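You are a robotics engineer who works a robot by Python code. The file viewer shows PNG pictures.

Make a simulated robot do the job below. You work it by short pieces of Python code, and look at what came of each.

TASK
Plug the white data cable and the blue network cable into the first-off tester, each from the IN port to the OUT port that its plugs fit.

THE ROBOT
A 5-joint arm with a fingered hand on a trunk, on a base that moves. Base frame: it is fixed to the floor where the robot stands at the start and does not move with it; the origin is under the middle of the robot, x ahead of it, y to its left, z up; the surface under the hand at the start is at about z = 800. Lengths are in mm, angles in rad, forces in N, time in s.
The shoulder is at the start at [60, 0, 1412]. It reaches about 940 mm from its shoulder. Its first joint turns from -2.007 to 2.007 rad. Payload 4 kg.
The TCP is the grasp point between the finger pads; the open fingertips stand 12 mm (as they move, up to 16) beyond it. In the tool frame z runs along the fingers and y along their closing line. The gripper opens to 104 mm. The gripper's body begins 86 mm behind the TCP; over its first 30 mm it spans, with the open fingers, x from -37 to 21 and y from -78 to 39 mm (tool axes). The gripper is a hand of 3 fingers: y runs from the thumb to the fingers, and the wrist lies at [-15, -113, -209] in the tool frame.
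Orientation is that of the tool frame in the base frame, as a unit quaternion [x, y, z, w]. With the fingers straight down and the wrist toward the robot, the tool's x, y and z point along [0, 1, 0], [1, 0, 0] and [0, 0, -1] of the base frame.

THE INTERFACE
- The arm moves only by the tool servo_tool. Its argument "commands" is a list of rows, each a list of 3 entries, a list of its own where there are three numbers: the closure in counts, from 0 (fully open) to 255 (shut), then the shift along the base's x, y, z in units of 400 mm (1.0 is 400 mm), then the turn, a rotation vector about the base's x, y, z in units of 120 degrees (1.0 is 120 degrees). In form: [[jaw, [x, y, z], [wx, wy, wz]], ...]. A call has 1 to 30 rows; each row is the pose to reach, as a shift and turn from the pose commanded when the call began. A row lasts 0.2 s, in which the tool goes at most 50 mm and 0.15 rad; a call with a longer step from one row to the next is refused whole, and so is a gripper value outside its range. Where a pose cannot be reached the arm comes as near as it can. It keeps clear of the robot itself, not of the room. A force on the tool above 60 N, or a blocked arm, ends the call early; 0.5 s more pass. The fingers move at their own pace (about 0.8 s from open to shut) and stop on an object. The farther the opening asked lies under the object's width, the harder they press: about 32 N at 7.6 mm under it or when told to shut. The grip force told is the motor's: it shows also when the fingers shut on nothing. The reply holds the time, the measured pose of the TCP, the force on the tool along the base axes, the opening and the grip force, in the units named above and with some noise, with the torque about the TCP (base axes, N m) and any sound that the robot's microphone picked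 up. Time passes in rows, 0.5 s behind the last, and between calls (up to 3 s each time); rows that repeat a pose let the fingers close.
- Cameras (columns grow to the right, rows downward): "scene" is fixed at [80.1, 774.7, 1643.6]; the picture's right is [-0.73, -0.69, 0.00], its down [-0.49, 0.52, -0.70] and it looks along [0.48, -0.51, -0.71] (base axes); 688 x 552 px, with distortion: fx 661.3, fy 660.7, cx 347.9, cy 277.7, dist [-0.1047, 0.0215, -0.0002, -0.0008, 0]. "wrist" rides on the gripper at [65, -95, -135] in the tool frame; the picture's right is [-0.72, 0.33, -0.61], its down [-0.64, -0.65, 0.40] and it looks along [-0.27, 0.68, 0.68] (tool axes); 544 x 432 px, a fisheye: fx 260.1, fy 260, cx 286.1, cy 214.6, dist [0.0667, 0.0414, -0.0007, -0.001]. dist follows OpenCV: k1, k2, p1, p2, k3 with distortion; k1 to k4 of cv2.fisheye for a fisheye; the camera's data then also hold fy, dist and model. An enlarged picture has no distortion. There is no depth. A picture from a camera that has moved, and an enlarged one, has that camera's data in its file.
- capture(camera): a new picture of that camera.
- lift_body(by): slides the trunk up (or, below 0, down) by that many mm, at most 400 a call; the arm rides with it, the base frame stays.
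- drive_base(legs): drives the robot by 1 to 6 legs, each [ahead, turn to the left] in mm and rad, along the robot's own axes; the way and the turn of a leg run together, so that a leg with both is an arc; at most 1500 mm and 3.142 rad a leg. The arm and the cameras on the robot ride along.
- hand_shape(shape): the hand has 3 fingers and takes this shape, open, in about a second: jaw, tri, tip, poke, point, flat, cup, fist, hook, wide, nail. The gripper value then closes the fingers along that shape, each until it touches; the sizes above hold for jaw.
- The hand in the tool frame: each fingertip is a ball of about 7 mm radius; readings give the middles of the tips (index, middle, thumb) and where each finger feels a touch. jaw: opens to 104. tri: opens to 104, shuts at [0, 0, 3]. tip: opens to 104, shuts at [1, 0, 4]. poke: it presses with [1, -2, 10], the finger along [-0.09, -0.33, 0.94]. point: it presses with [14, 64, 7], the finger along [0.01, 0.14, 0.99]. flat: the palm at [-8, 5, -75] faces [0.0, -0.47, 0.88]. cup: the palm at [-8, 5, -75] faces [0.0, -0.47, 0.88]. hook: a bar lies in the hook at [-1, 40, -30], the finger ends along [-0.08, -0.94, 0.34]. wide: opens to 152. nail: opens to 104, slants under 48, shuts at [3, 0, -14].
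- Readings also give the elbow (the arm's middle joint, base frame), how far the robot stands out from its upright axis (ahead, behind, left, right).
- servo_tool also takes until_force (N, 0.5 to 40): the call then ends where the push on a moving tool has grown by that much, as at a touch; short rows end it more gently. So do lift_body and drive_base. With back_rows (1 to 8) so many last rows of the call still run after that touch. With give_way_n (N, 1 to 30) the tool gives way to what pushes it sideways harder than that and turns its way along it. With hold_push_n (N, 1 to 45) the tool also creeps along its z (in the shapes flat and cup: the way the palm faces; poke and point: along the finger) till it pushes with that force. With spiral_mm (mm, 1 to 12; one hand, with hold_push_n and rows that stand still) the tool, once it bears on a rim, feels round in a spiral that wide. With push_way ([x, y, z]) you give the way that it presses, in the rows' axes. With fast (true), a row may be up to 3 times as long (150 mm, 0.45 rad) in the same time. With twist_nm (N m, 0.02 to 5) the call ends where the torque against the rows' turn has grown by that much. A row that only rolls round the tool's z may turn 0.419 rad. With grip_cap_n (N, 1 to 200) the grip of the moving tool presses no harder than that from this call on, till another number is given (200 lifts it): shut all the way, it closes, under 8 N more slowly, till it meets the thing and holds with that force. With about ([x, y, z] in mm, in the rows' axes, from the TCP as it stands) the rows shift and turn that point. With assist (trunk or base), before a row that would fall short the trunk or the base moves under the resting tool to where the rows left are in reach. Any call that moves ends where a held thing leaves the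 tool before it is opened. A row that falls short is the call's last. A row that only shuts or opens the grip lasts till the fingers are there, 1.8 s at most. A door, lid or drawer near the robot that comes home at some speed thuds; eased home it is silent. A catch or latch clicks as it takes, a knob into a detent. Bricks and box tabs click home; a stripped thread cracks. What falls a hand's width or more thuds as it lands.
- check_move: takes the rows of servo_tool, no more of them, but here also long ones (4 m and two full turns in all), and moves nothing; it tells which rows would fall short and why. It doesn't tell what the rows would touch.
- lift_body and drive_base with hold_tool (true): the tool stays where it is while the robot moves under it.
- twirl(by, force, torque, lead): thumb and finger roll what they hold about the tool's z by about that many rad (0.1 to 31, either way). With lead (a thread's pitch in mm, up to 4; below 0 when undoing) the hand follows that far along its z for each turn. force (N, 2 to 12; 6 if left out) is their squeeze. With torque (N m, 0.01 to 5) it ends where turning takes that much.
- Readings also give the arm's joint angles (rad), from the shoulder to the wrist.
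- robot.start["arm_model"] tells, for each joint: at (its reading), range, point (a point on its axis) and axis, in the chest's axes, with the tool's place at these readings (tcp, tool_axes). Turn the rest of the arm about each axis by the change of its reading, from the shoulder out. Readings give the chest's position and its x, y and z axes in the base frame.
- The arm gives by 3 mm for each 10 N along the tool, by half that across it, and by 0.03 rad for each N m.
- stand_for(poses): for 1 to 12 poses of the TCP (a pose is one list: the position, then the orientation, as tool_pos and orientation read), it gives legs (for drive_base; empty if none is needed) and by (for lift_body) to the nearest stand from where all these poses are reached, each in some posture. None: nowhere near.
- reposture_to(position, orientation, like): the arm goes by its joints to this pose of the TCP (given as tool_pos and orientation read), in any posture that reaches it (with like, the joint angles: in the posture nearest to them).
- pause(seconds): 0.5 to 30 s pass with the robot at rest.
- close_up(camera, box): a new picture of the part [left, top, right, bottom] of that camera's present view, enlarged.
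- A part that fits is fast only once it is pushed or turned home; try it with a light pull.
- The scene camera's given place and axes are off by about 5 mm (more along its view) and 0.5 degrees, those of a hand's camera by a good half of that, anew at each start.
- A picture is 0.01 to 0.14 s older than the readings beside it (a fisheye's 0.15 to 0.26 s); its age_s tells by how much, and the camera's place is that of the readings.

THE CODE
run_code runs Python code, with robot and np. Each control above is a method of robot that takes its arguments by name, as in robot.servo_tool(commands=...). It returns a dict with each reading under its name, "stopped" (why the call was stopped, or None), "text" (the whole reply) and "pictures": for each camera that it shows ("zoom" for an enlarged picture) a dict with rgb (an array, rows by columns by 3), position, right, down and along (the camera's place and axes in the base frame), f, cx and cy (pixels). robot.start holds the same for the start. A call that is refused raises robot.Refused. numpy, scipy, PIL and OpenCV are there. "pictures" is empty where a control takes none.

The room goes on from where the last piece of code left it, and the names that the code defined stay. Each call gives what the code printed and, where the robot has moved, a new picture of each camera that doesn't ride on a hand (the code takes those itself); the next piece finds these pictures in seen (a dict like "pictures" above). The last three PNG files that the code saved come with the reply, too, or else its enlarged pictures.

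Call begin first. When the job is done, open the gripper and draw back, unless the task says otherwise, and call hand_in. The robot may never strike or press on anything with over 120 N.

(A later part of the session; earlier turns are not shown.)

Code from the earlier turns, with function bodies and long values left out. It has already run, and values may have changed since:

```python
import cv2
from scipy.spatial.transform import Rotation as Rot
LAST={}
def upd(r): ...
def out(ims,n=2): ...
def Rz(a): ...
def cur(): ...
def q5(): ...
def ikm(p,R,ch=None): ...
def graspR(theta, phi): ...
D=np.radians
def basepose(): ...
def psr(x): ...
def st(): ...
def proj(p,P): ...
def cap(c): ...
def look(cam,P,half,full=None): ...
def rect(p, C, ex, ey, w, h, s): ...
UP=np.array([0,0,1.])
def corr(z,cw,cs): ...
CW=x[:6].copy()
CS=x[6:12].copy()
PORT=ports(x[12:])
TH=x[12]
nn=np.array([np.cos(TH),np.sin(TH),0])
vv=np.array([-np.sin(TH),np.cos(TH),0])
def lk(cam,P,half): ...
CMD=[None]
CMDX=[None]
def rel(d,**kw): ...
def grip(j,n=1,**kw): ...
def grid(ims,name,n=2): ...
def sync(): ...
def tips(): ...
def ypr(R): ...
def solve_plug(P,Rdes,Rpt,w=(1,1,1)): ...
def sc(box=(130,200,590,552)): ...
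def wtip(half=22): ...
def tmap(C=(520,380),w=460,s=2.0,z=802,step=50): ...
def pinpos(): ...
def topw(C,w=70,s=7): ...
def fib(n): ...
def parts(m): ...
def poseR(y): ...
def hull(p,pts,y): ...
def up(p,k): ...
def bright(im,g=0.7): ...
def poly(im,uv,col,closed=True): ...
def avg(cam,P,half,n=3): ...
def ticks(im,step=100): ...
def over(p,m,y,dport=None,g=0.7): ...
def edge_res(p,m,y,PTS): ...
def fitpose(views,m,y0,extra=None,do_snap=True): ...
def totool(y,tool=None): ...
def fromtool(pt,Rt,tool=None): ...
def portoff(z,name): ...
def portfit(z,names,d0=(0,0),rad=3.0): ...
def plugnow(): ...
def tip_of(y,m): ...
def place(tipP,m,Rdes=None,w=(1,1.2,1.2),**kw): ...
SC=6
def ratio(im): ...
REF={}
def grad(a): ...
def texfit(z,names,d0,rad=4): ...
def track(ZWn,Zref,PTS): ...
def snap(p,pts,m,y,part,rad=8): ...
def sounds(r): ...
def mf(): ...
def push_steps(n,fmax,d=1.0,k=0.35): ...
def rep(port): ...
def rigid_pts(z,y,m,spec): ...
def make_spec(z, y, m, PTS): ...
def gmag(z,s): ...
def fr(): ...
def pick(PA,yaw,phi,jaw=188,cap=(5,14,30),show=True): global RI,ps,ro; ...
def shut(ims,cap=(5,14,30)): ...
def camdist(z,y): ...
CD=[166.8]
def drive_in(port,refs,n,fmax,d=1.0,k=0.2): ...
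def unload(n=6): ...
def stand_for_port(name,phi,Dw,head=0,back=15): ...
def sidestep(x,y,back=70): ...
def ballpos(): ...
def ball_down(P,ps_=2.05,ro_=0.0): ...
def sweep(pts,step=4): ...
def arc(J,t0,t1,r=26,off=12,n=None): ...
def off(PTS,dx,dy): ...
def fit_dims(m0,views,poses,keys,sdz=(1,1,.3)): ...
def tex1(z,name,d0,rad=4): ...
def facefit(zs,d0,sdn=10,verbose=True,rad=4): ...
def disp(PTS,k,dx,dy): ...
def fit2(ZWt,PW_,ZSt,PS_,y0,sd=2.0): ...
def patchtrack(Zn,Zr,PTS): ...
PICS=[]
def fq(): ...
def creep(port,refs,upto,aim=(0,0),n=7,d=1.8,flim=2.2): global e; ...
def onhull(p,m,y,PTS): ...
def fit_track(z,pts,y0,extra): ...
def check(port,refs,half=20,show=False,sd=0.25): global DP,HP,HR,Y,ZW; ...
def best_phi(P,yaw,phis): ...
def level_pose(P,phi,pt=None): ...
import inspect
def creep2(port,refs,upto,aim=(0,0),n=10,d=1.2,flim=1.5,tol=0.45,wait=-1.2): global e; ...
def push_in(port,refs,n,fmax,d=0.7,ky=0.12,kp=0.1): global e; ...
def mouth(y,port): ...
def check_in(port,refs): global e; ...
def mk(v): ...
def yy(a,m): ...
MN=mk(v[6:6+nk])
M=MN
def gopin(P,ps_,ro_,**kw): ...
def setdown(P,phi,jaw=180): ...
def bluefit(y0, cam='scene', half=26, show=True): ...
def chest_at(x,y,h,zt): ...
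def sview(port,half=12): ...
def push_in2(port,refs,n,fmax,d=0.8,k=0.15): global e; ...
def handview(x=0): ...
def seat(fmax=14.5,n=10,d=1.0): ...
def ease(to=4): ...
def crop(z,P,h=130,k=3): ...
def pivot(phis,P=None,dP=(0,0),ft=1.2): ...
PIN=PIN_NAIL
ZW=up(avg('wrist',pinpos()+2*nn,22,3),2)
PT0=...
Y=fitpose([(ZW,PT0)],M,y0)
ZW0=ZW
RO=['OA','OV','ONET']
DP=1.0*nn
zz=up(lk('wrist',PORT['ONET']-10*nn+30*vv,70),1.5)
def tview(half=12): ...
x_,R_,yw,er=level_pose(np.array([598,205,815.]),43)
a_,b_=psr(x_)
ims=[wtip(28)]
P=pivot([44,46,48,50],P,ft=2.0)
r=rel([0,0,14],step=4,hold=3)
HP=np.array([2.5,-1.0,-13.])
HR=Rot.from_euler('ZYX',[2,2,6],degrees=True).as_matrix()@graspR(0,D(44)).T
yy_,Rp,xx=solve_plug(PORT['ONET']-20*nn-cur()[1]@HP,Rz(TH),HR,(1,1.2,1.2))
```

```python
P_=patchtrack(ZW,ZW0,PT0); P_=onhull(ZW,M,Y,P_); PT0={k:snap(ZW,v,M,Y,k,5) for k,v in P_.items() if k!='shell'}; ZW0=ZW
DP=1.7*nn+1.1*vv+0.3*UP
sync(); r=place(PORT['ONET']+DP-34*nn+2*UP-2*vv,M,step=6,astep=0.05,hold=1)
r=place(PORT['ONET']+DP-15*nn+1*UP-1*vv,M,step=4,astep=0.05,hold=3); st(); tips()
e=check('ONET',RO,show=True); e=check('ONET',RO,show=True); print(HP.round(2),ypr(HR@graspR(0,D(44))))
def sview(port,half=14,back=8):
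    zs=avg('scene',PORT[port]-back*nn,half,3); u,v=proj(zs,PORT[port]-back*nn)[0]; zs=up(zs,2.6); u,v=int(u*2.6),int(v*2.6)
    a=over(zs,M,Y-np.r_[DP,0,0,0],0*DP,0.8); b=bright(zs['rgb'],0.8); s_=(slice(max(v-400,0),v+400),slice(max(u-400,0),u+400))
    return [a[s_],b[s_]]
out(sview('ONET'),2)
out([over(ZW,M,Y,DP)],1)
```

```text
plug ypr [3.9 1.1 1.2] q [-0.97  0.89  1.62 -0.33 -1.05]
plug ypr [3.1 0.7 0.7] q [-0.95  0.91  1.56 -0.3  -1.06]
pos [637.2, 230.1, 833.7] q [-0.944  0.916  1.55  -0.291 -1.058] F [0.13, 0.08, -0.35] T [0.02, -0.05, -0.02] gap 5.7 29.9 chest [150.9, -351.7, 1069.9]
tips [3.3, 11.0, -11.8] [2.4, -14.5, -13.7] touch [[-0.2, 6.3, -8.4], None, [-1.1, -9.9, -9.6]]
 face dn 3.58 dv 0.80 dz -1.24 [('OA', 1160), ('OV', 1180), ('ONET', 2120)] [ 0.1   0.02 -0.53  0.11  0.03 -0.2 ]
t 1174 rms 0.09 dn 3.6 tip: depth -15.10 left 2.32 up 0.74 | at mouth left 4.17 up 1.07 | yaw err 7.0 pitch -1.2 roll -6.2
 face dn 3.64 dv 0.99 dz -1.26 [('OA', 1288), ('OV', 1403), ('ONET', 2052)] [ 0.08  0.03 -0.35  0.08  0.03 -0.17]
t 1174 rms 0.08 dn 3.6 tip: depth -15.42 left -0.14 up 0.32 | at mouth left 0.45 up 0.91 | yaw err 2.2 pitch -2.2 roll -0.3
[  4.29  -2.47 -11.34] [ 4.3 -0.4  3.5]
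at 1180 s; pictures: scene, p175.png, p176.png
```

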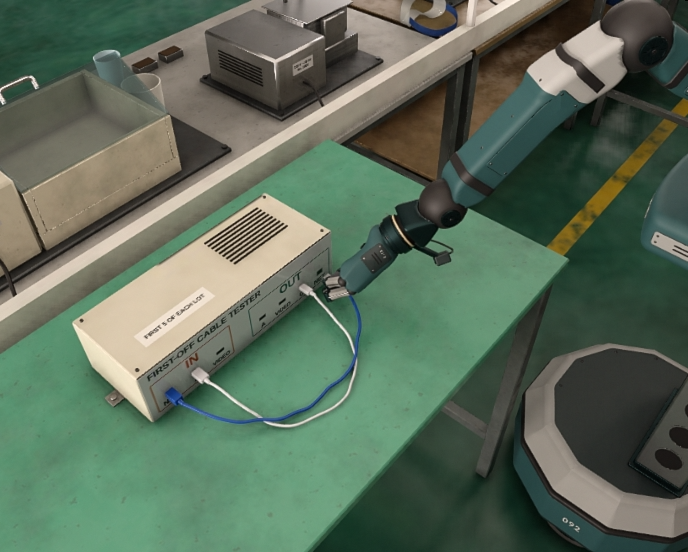

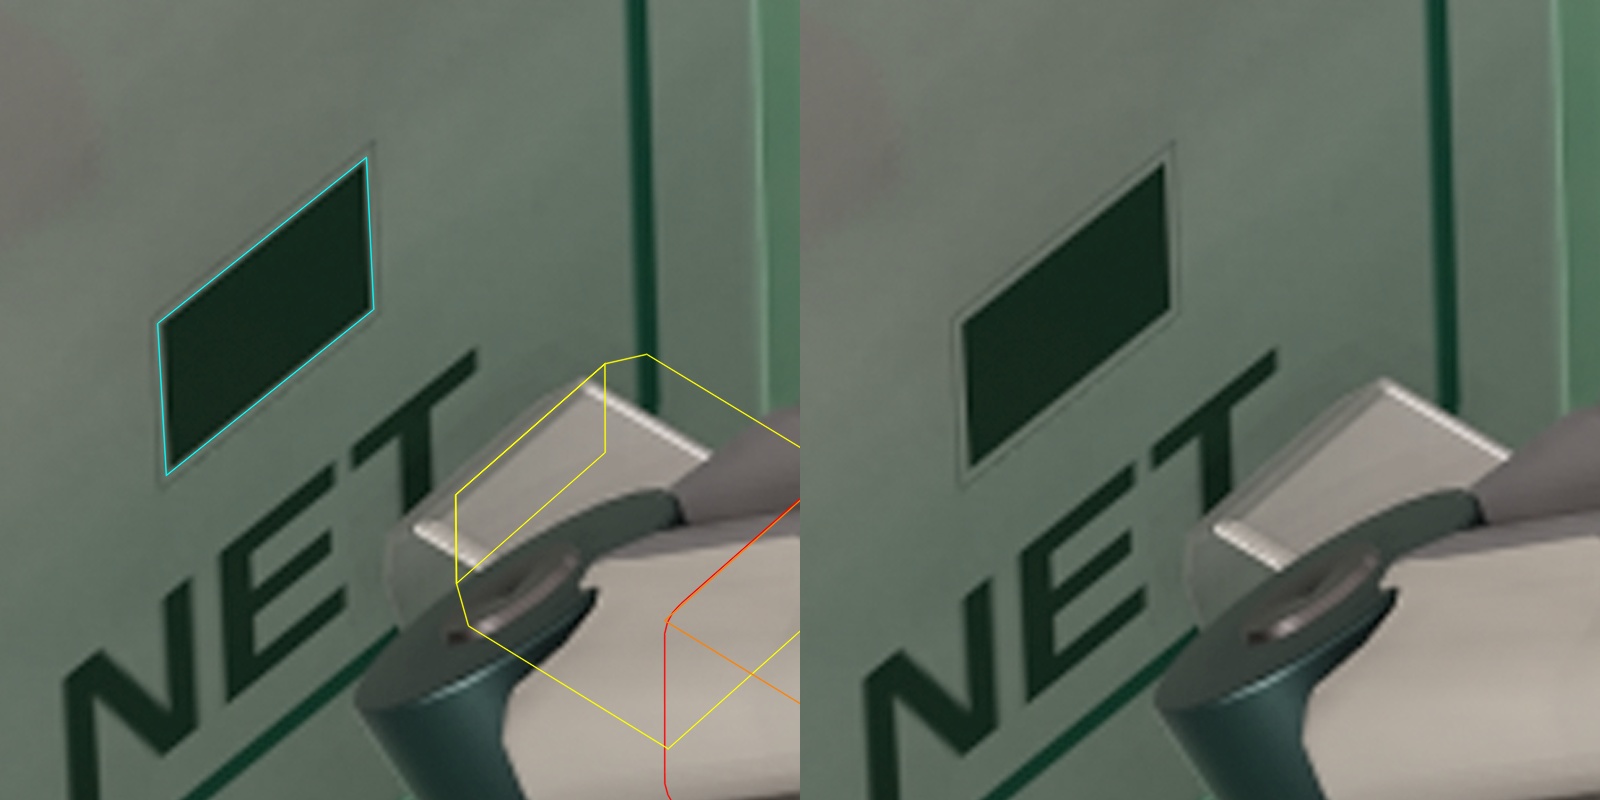

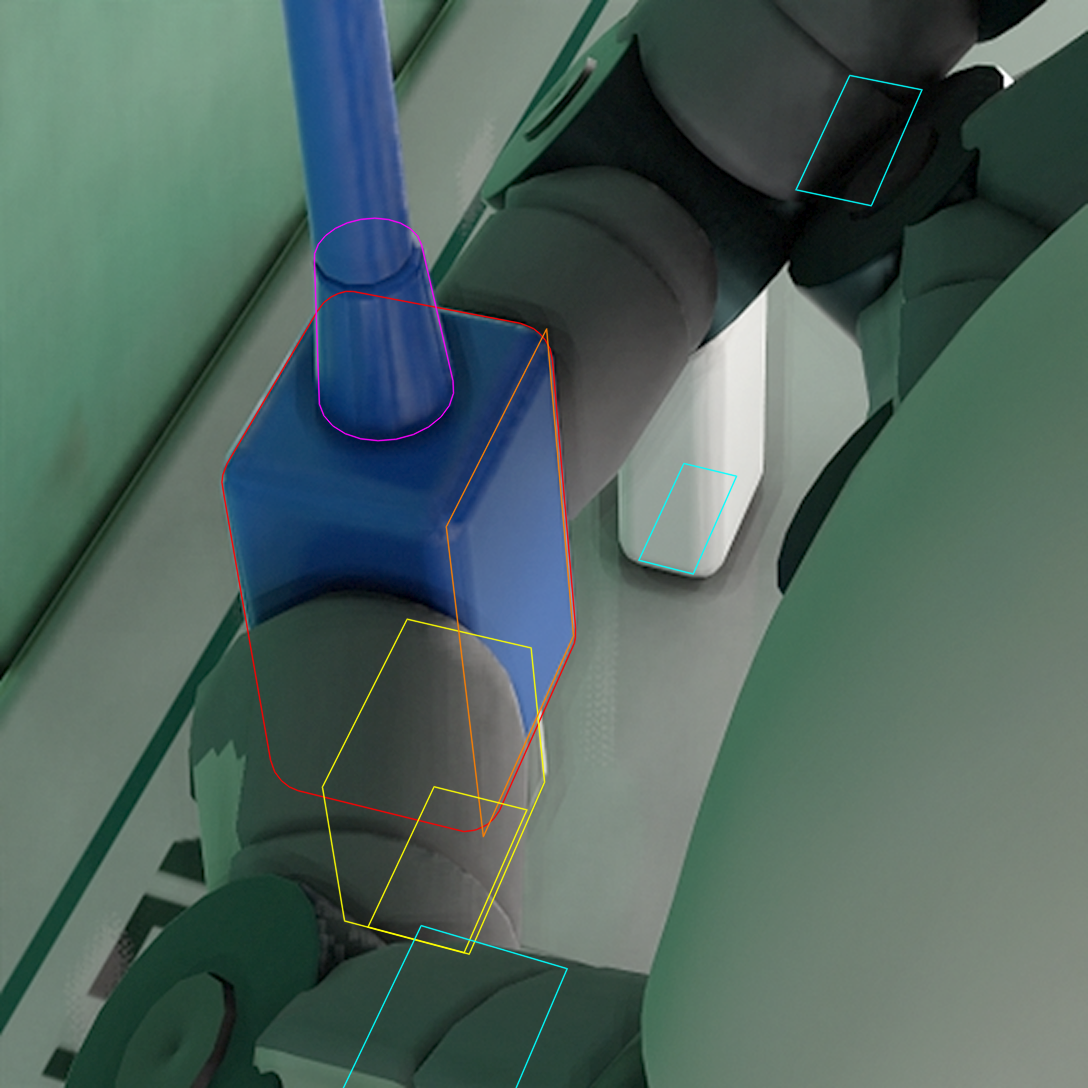

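```python
f=cap('wrist'); zz=up(corr(look('wrist',PORT['ONET']+10*vv,62,f),CW,CS),1.8)
im=over(zz,M,Y,DP,0.7)
out([im],1)
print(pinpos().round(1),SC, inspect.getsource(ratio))
out([cv2.cvtColor((np.clip(REF[k],0,1.3)/1.3*255).astype(np.uint8),cv2.COLOR_GRAY2RGB) for k in ['OA','OV','OC','ONET']]+[bright(rect(zz,PORT[k]+DP-7*UP,-vv,UP,50,46,SC),0.7) for k in ['OA','OV','OC','ONET']],4)
```

```text
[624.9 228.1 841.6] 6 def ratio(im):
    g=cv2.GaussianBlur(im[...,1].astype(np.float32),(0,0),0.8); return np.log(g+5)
at 1180 s; pictures: p177.png, p178.png
```

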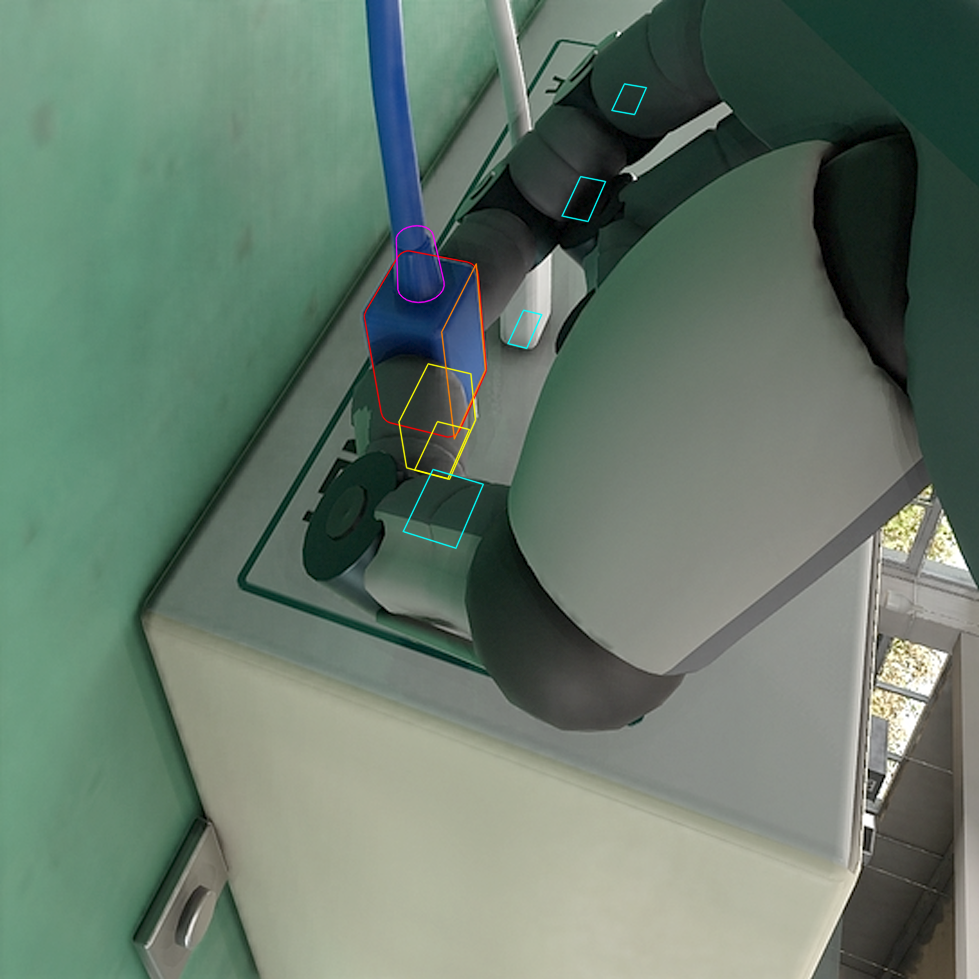

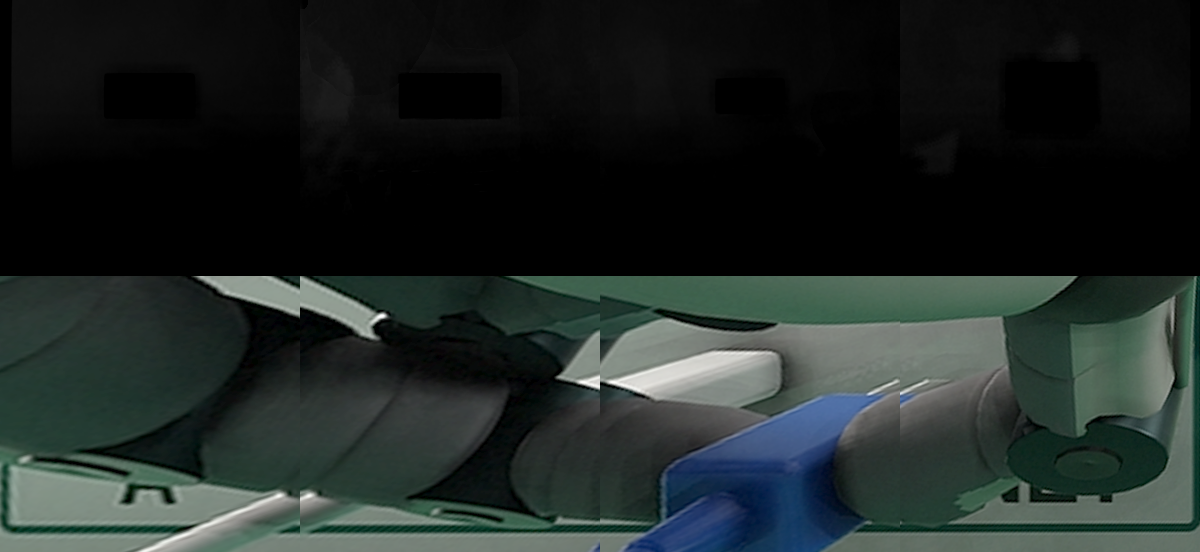

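```python
e=check('ONET',RO,show=True)
ZSJ=avg('scene',PORT['ONET']-8*nn,14,4); u,v=proj(ZSJ,PORT['ONET']-8*nn)[0]; ZSJ=up(ZSJ,2.6); u,v=int(u*2.6),int(v*2.6); OFS=np.array([u-400,v-400])
out([ticks(bright(ZW['rgb'],0.6))[200:1000,100:900],ticks(bright(ZSJ['rgb'],0.8)[v-400:v+400,u-400:u+400])],2)
```

```text
face dn 3.64 dv 0.99 dz -1.25 [('OA', 1291), ('OV', 1397), ('ONET', 2040)] [ 0.09  0.03 -0.42  0.07  0.03 -0.17]
t 1174 rms 0.08 dn 3.6 tip: depth -15.36 left 0.05 up 0.48 | at mouth left 0.83 up 1.22 | yaw err 2.9 pitch -2.8 roll 0.6
at 1180 s; pictures: p179.png
```

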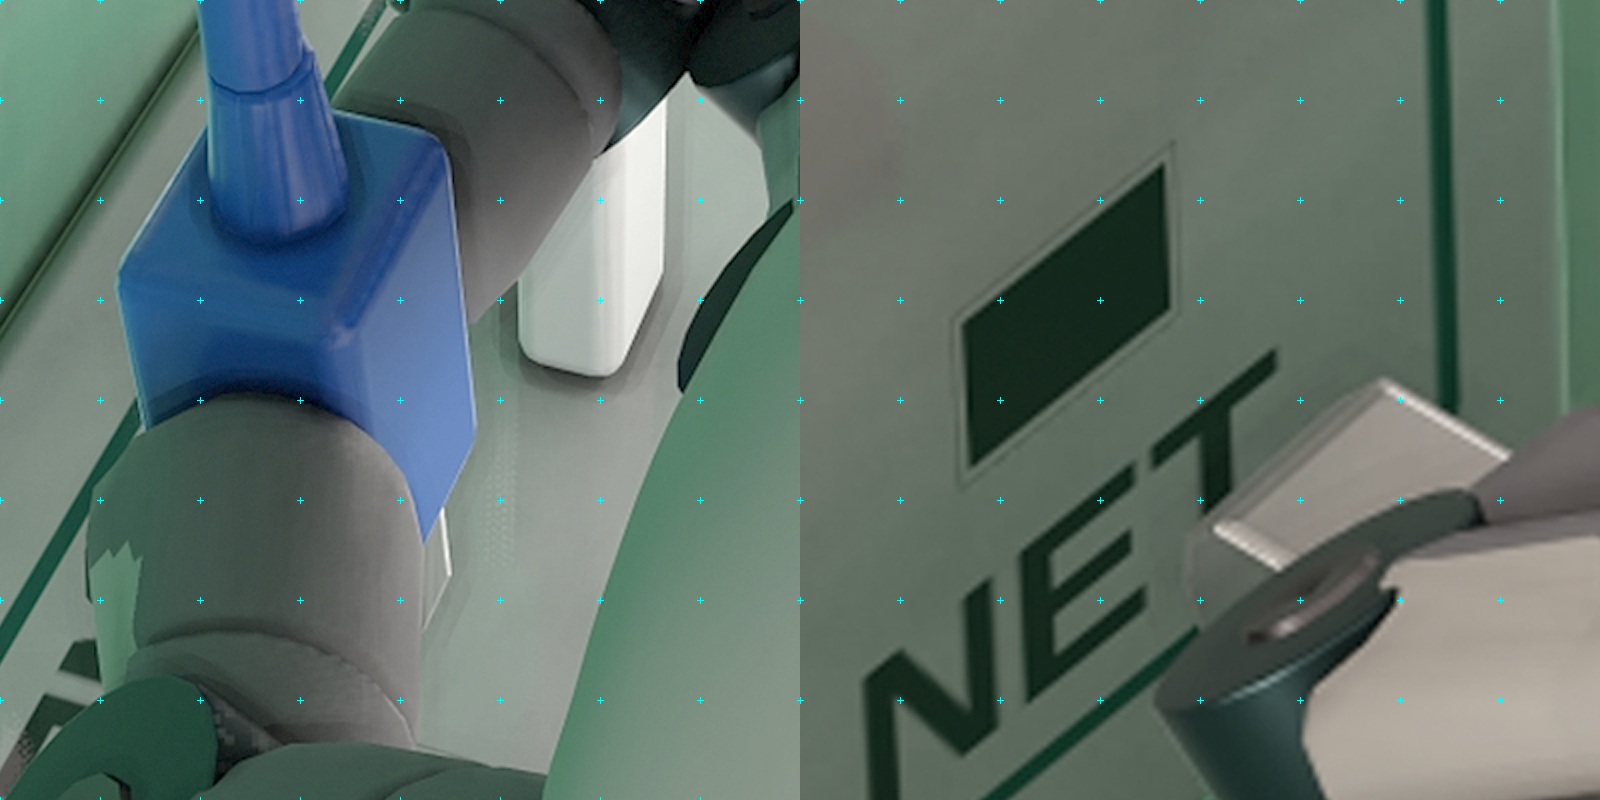

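```python
def rayof(z,uv):
    d=z['along']+z['right']*(uv[0]-z['cx'])/z['f']+z['down']*(uv[1]-z['cy'])/z['f']; return np.array(z['position'],float),d/np.linalg.norm(d)
def tri(r1,r2):
    A=np.c_[r1[1],-r2[1]]; t=np.linalg.lstsq(A,r2[0]-r1[0],rcond=None)[0]; return r1[0]+t[0]*r1[1],r2[0]+t[1]*r2[1]
ow,dw=rayof(ZW,(551,774)); a,b=tri((ow-DP,dw),rayof(ZSJ,OFS+[413,527]))
for c in (a,b): c=c-PORT['ONET']; print('corner depth %.2f left %.2f up %.2f'%(c@nn,c@vv,c[2]))
M=dict(MN); M.update(sw=11.7,sh=7.9,sl=12.9,ch=1.1)
PW=disp({'body':[(200,135),(172,180),(143,226),(119,268),(123,315),(131,365),(140,415),(345,113),(385,120),(425,129),(444,147),(453,200),(462,290),(471,375),(476,420),(462,465),(447,497),(433,527)],
'sleeve':[(207,110),(209,175),(318,70),(332,115),(346,175)],'shell':[(444,520),(450,565),(440,598),(429,622)]},1,100,200)
Yw=fitpose([(ZW,PW)],M,Y); print(camdist(ZW,Yw))
xc=M['L']/2+M['sl']-1.5*M['ch']; CN=np.array([[xc,M['sw']/2,M['sh']/2],[xc,-M['sw']/2,M['sh']/2]])
def sres(y):
    yt=y-np.r_[DP,0,0,0]; q=proj(ZSJ,CN@poseR(yt).T+yt[:3])-OFS
    return np.r_[((q-[[413,527],[586,378]])/20/0.3).ravel(),edge_res(ZSJ,M,yt,{'shell':np.array([(620,396),(700,447)])+OFS})/0.3]
Yj=fitpose([(ZW,PW)],M,Yw,extra=lambda y:list(sres(y))); print(camdist(ZW,Yj),(sres(Yj)*0.3).round(2))
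Y=Yw; rep('ONET'); Y=Yj; e=rep('ONET')
a=over(ZSJ,M,Y-np.r_[DP,0,0,0],0*DP,0.8)[v-400:v+400,u-400:u+400]
out([over(ZW,M,Y,DP)[200:1000,100:900],a],2)
```

```text
corner depth -15.82 left 7.68 up 3.57
corner depth -15.91 left 7.75 up 3.46
pose [626.41 225.59 838.55   6.16  -1.95   1.07] sd [0.51 0.56 0.24 0.48 0.24 0.67] rms 0.102
162.76284371964556
pose [628.02 227.41 837.77   5.81  -2.22   2.53] sd [0.17 0.17 0.08 0.39 0.19 0.57] rms 0.132
165.30673751816445 [ 0.23 -0.2  -0.01 -0.1  -0.01 -0.2 ]
tip: depth -15.52 left 0.46 up 0.21 | at mouth left 1.60 up 0.74 | yaw err 4.2 pitch -2.0 roll 1.1
tip: depth -13.84 left 2.07 up -0.46 | at mouth left 3.01 up 0.08 | yaw err 3.9 pitch -2.2 roll 2.5
at 1180 s; pictures: p180.png
```

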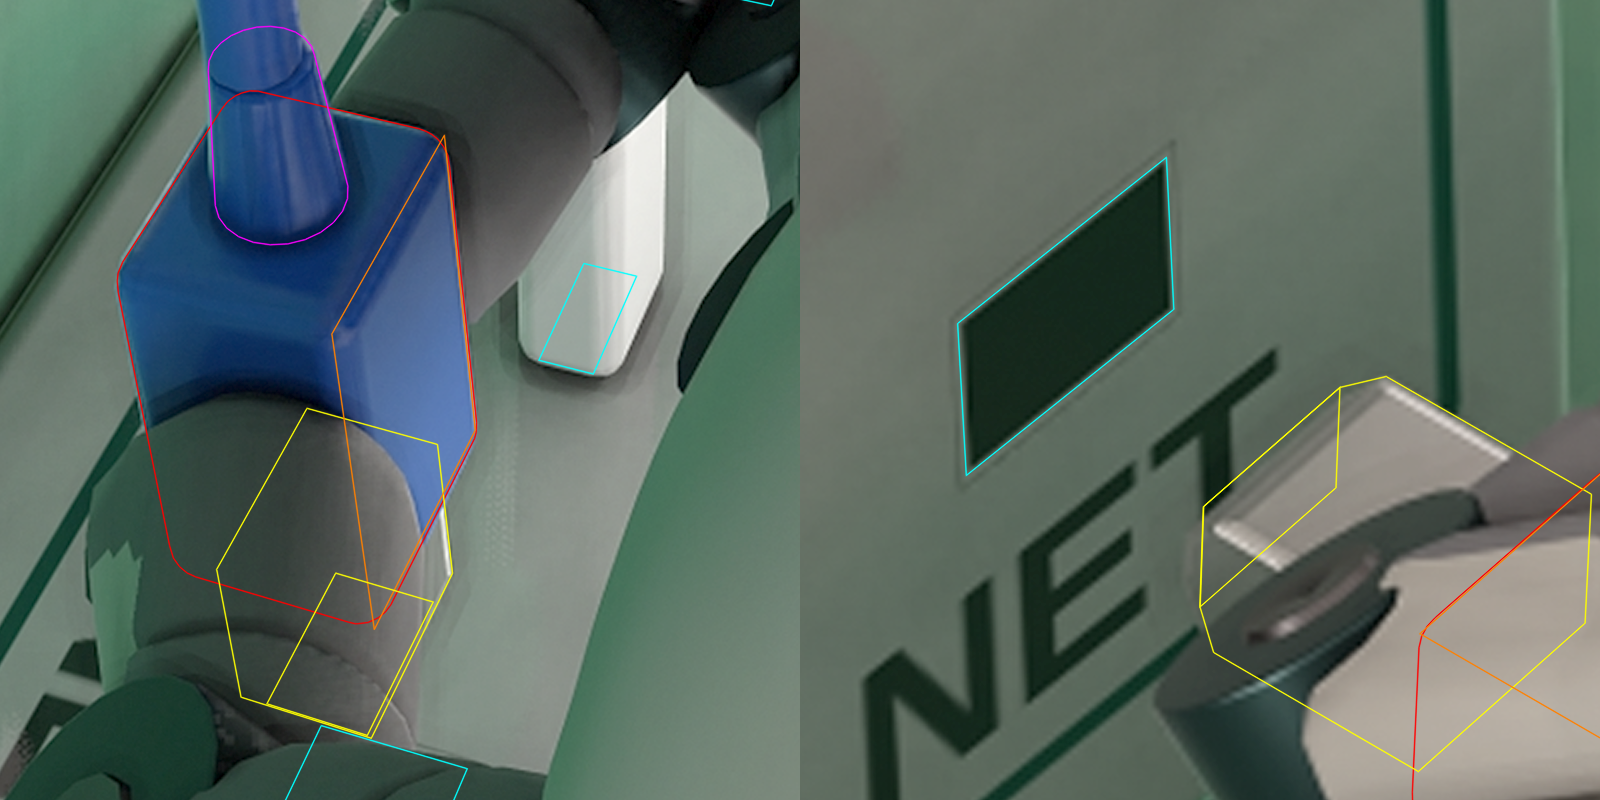

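```python
PT0=PW; ZW0=ZW; CD[0]=165.3; HP,HR=totool(Y)
rel(-2.0*vv+0.5*UP+4*nn,step=2,hold=3); e=check('ONET',RO,show=True)
rel(np.clip(-0.7*(e@vv),-1.5,1.5)*vv+np.clip(-0.7*e[2],-1,1)*UP+4.5*nn,step=2,hold=3); st(); tips(); e=check('ONET',RO,show=True)
ims=sview('ONET',14,4)
out([over(ZW,M,Y,DP)[200:1000,100:900]]+ims[:1],2)
out([ticks(bright(ZW['rgb'],0.6))[200:1000,100:900],ticks(ims[1])],2)
```

```text
face dn 2.91 dv 1.26 dz -1.46 [('OA', 1727), ('OV', 1275), ('ONET', 2291)] [-0.09  0.1   0.75  0.03 -0.03 -0.28]
t 1181 rms 0.07 dn 2.9 tip: depth -10.87 left -0.82 up 1.07 | at mouth left -0.18 up 1.60 | yaw err 3.3 pitch -2.8 roll 2.9
pos [644.4, 228.0, 834.2] q [-0.934  0.923  1.534 -0.281 -1.063] F [-0.11, 0.12, -0.26] T [-0.02, 0.01, -0.02] gap 6.7 30.0 chest [150.9, -351.7, 1069.9]
tips [3.1, 9.8, -13.3] [0.7, -14.6, -14.0] touch [[0.5, 4.8, -8.2], None, [-1.0, -9.4, -8.7]]
 face dn 2.06 dv 1.60 dz 0.93 [('OA', 1862), ('OV', 1802), ('ONET', 2313)] [-0.02  0.11  0.03  0.02 -0.01 -0.29]
t 1185 rms 0.06 dn 2.1 tip: depth -5.11 left 1.13 up 2.34 | at mouth left 1.77 up 2.86 | yaw err 7.1 pitch -5.8 roll -4.3
at 1188 s; pictures: scene, p181.png, p182.png
```

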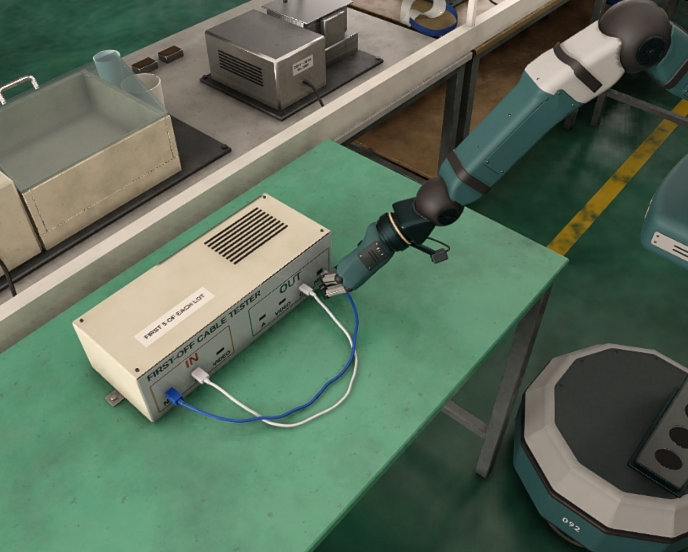

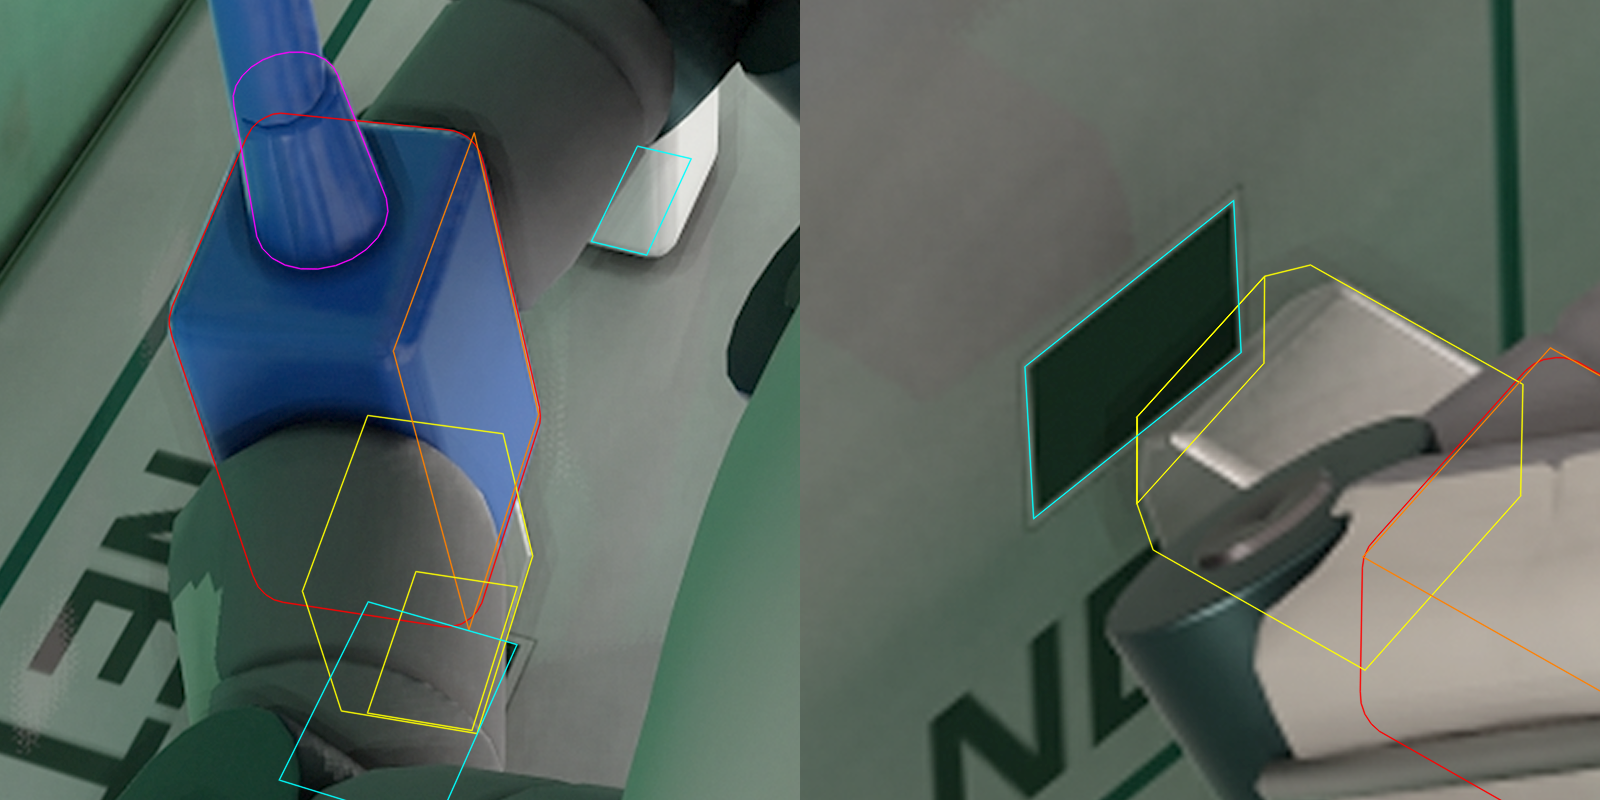

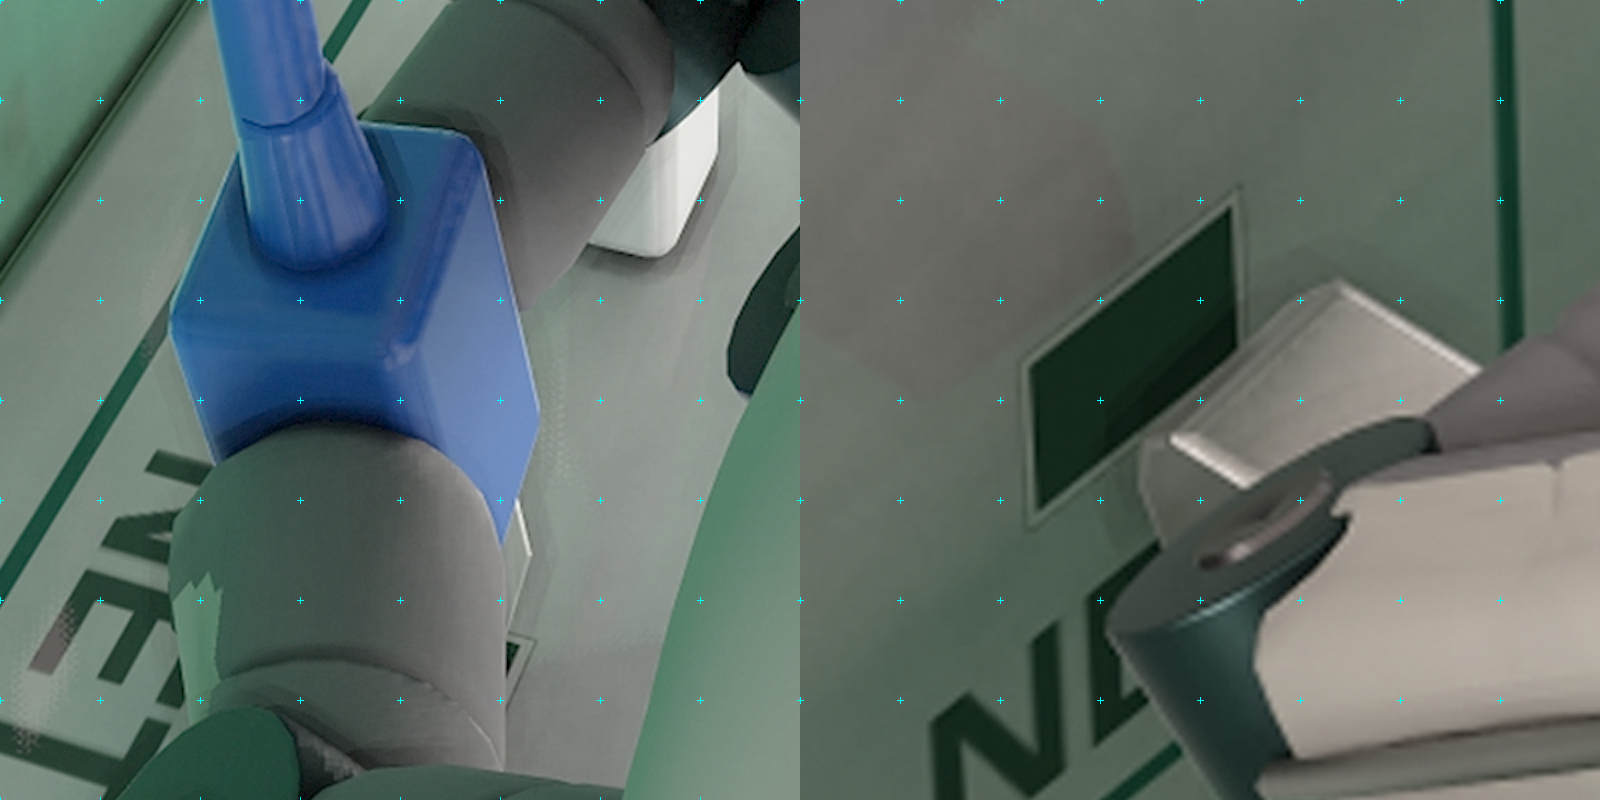

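```python
r=grip(255,3,grip_cap_n=20); st(); tips()
def both():
    global ZSJ,OFS,e
    e=check('ONET',RO,show=True)
    ZSJ=avg('scene',PORT['ONET']-4*nn,14,3); u,v=proj(ZSJ,PORT['ONET']-4*nn)[0]; ZSJ=up(ZSJ,2.6); u,v=int(u*2.6),int(v*2.6); OFS=np.array([u-400,v-400])
    out([ticks(bright(ZW['rgb'],0.6))[200:1000,100:900],ticks(bright(ZSJ['rgb'],0.8)[v-400:v+400,u-400:u+400])],2)
def corner(uw,us):
    ow,dw=rayof(ZW,np.array(uw)+[100,200]); a,b=tri((ow-DP,dw),rayof(ZSJ,OFS+us))
    for c in (a,b): c=c-PORT['ONET']; print('corner depth %.2f left %.2f up %.2f'%(c@nn,c@vv,c[2]))
    return (a+b)/2-PORT['ONET']
both()
```

```text
pos [645.3, 227.8, 833.3] q [-0.934  0.923  1.534 -0.281 -1.065] F [0.37, 0.07, -0.02] T [0.02, 0.0, 0.03] gap 6.8 20.4 chest [150.9, -351.7, 1069.9]
tips [3.1, 9.8, -13.3] [3.9, -14.9, -13.7] touch [[-0.7, 4.9, -8.4], None, [0.4, -9.6, -8.9]]
 face dn 2.49 dv 1.55 dz 0.95 [('OA', 1647), ('OV', 1376), ('ONET', 2320)] [-0.02  0.06  0.04  0.05 -0.01 -0.32]
t 1189 rms 0.08 dn 2.5 tip: depth -4.97 left -0.32 up 1.71 | at mouth left 0.06 up 2.19 | yaw err 4.4 pitch -5.6 roll -1.1
at 1189 s; pictures: scene, p183.png
```

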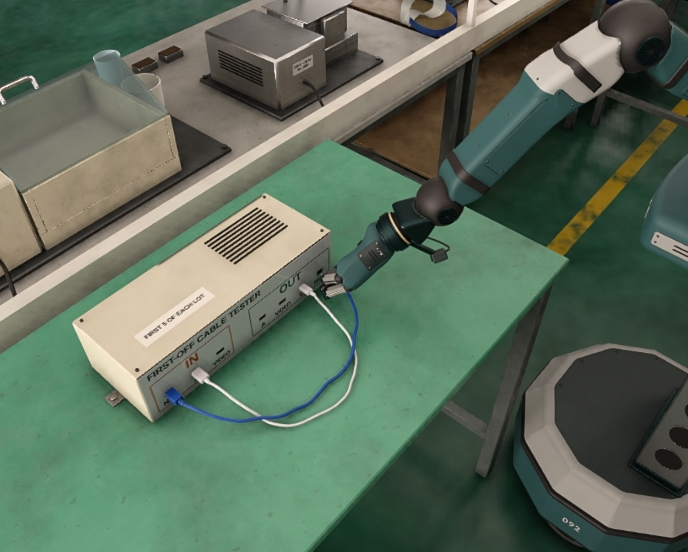

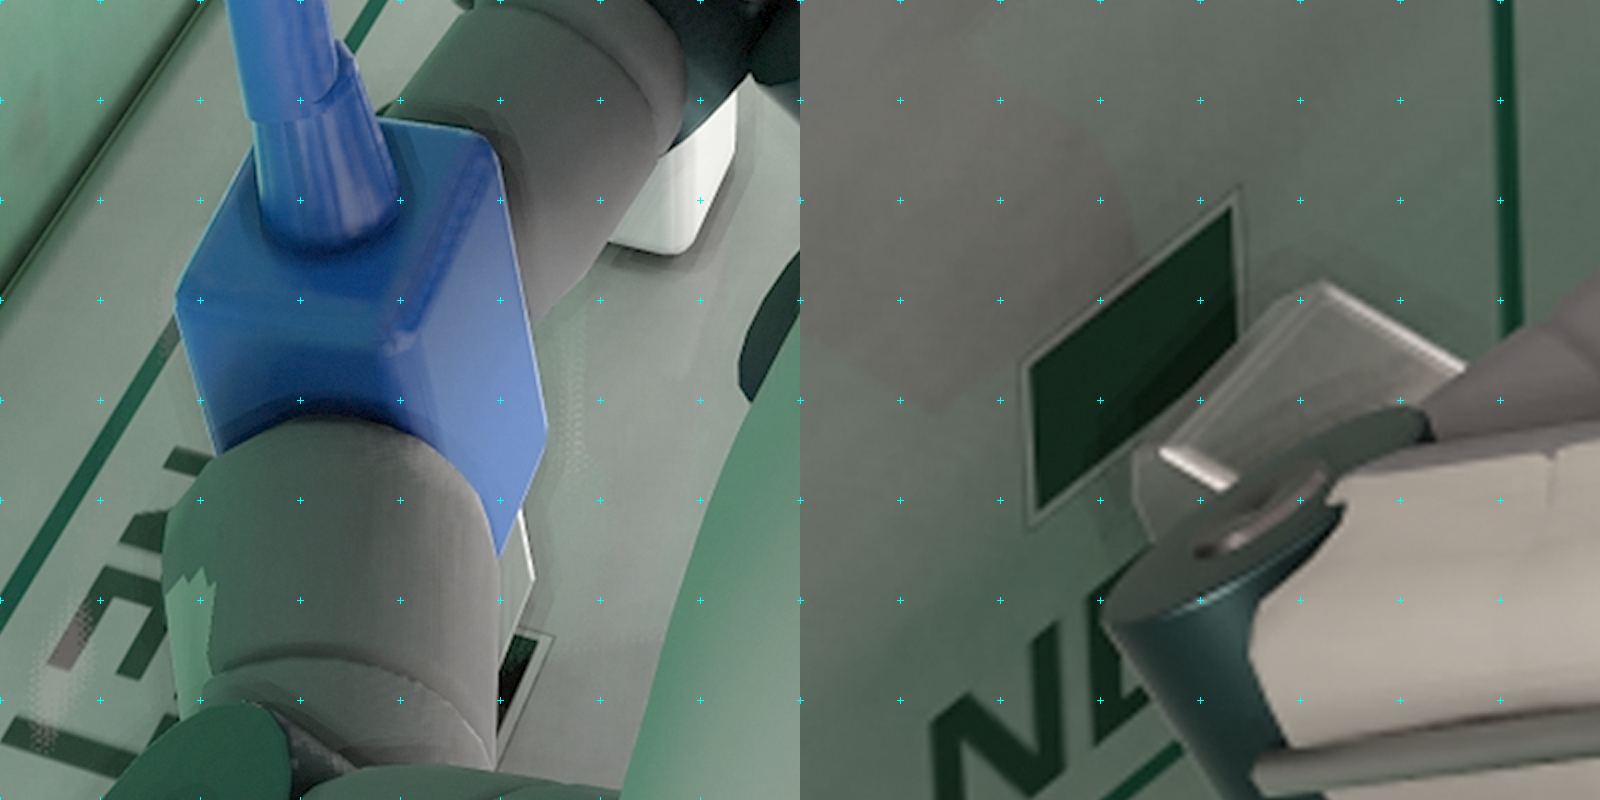

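```python
ims=[]
for k in range(5):
    upd(robot.pause(seconds=0.5)); e=check('ONET',RO); print('    ',LAST['finger_force'],LAST['finger_gap'],LAST['touch'])
    z=lk('scene',PORT['ONET']-4*nn,14); u,v=proj(z,PORT['ONET']-4*nn)[0].astype(int); ims.append(cv2.resize(bright(z['rgb'],0.8)[v-100:v+100,u-100:u+130],None,fx=1.45,fy=1.45))
out(ims+[cv2.resize(p[:800,:800],(333,333)) for p in PICS[-5:]],5)
```

```text
t 1190 rms 0.06 dn 2.6 tip: depth -5.13 left 0.48 up 1.25 | at mouth left 1.03 up 1.71 | yaw err 6.0 pitch -5.1 roll -4.1
     20.5 6.8 [[0.8, 6.6, -9.9], None, [0.0, -9.3, -9.4]]
t 1190 rms 0.06 dn 2.6 tip: depth -5.18 left 0.41 up 1.25 | at mouth left 0.95 up 1.70 | yaw err 5.9 pitch -5.0 roll -4.0
     20.4 6.8 [[1.4, 6.2, -10.0], None, [0.4, -8.9, -9.5]]
t 1191 rms 0.06 dn 2.6 tip: depth -5.11 left 0.46 up 1.24 | at mouth left 1.00 up 1.69 | yaw err 6.1 pitch -5.1 roll -4.1
     20.0 6.8 [[0.9, 6.4, -10.3], None, [0.2, -8.8, -9.0]]
t 1191 rms 0.06 dn 2.5 tip: depth -5.09 left 0.48 up 1.23 | at mouth left 1.02 up 1.68 | yaw err 6.1 pitch -5.0 roll -4.1
     20.4 6.8 [[0.7, 6.0, -9.6], None, [0.1, -8.8, -9.2]]
t 1192 rms 0.06 dn 2.5 tip: depth -5.08 left 0.29 up 1.23 | at mouth left 0.80 up 1.68 | yaw err 5.7 pitch -5.0 roll -3.9
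     20.1 6.8 [[1.2, 5.7, -9.7], None, [-0.2, -9.4, -8.9]]
at 1192 s; pictures: scene, p184.png
```

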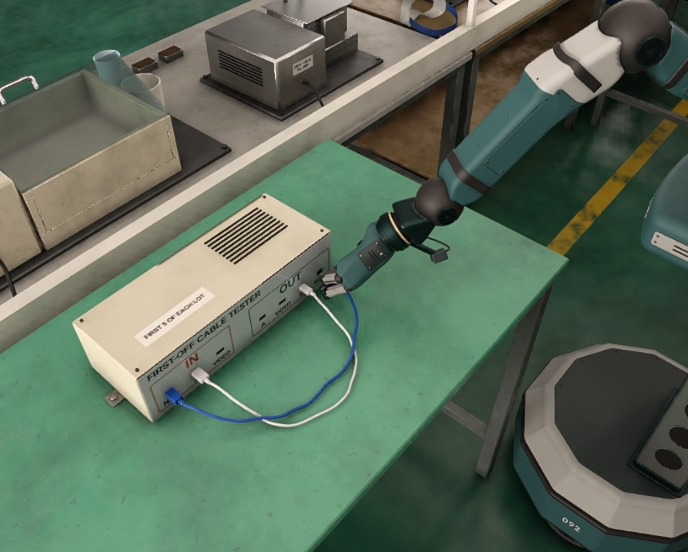

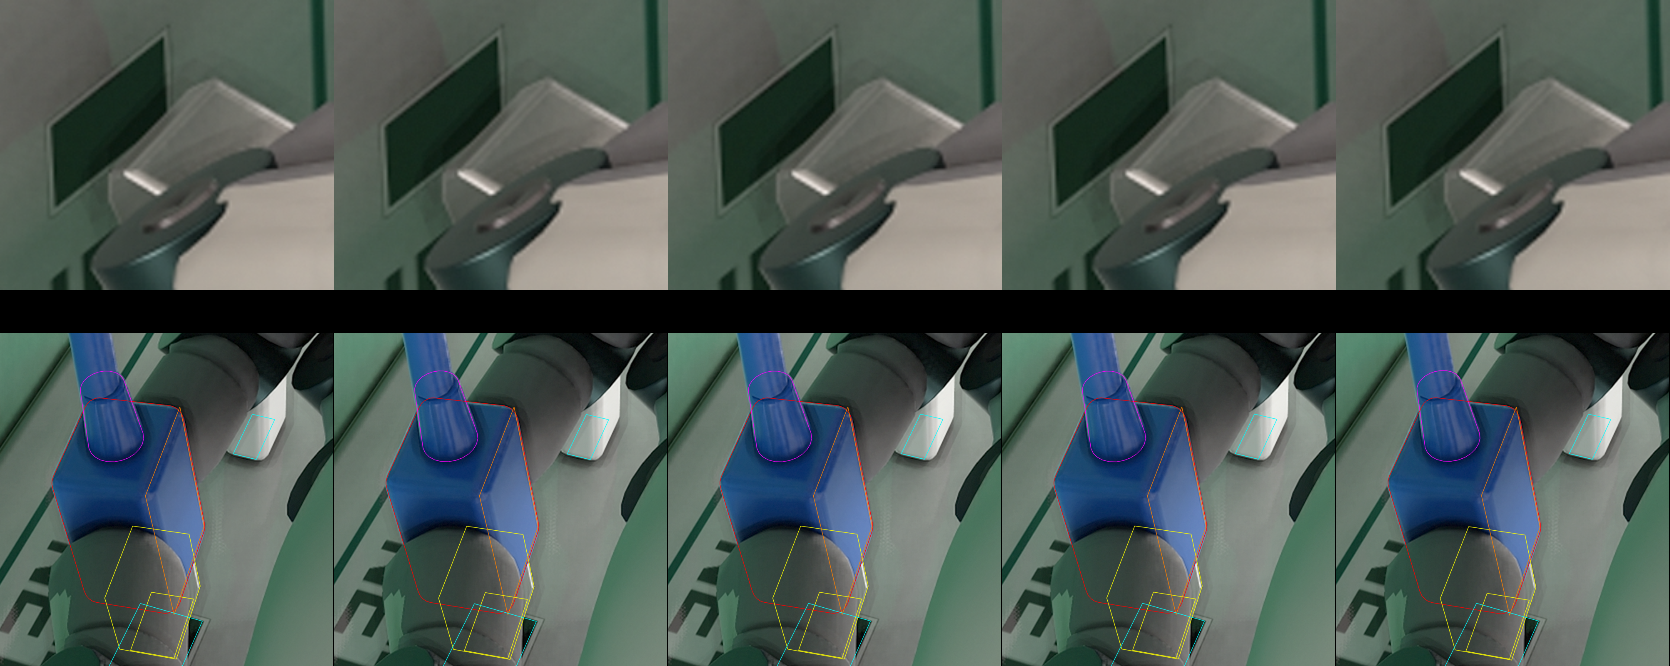

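```python
sync(); r=place(PORT['ONET']+DP-6.5*nn,M,step=2,astep=0.025,hold=4); st(); tips()
upd(robot.pause(seconds=0.5)); both()
```

```text
plug ypr [2.7 0.4 0.5] q [-0.93  0.92  1.52 -0.27 -0.92]
pos [642.4, 229.3, 832.6] q [-0.932  0.922  1.525 -0.267 -0.915] F [0.42, 0.17, -0.08] T [-0.04, 0.01, -0.04] gap 6.8 20.1 chest [150.9, -351.7, 1069.9]
tips [3.5, 9.5, -13.1] [3.9, -14.9, -13.7] touch [[1.2, 6.1, -10.3], None, [1.1, -8.9, -10.3]]
 face dn 3.95 dv -0.54 dz -0.20 [('OA', 2750), ('OV', 2281), ('ONET', 1597)] [ 0.01  0.2  -0.01  0.01  0.   -0.53]
t 1194 rms 0.07 dn 3.9 tip: depth -7.89 left 0.50 up -0.39 | at mouth left 0.61 up -0.36 | yaw err 0.8 pitch -0.2 roll 0.7
at 1194 s; pictures: scene, p185.png
```

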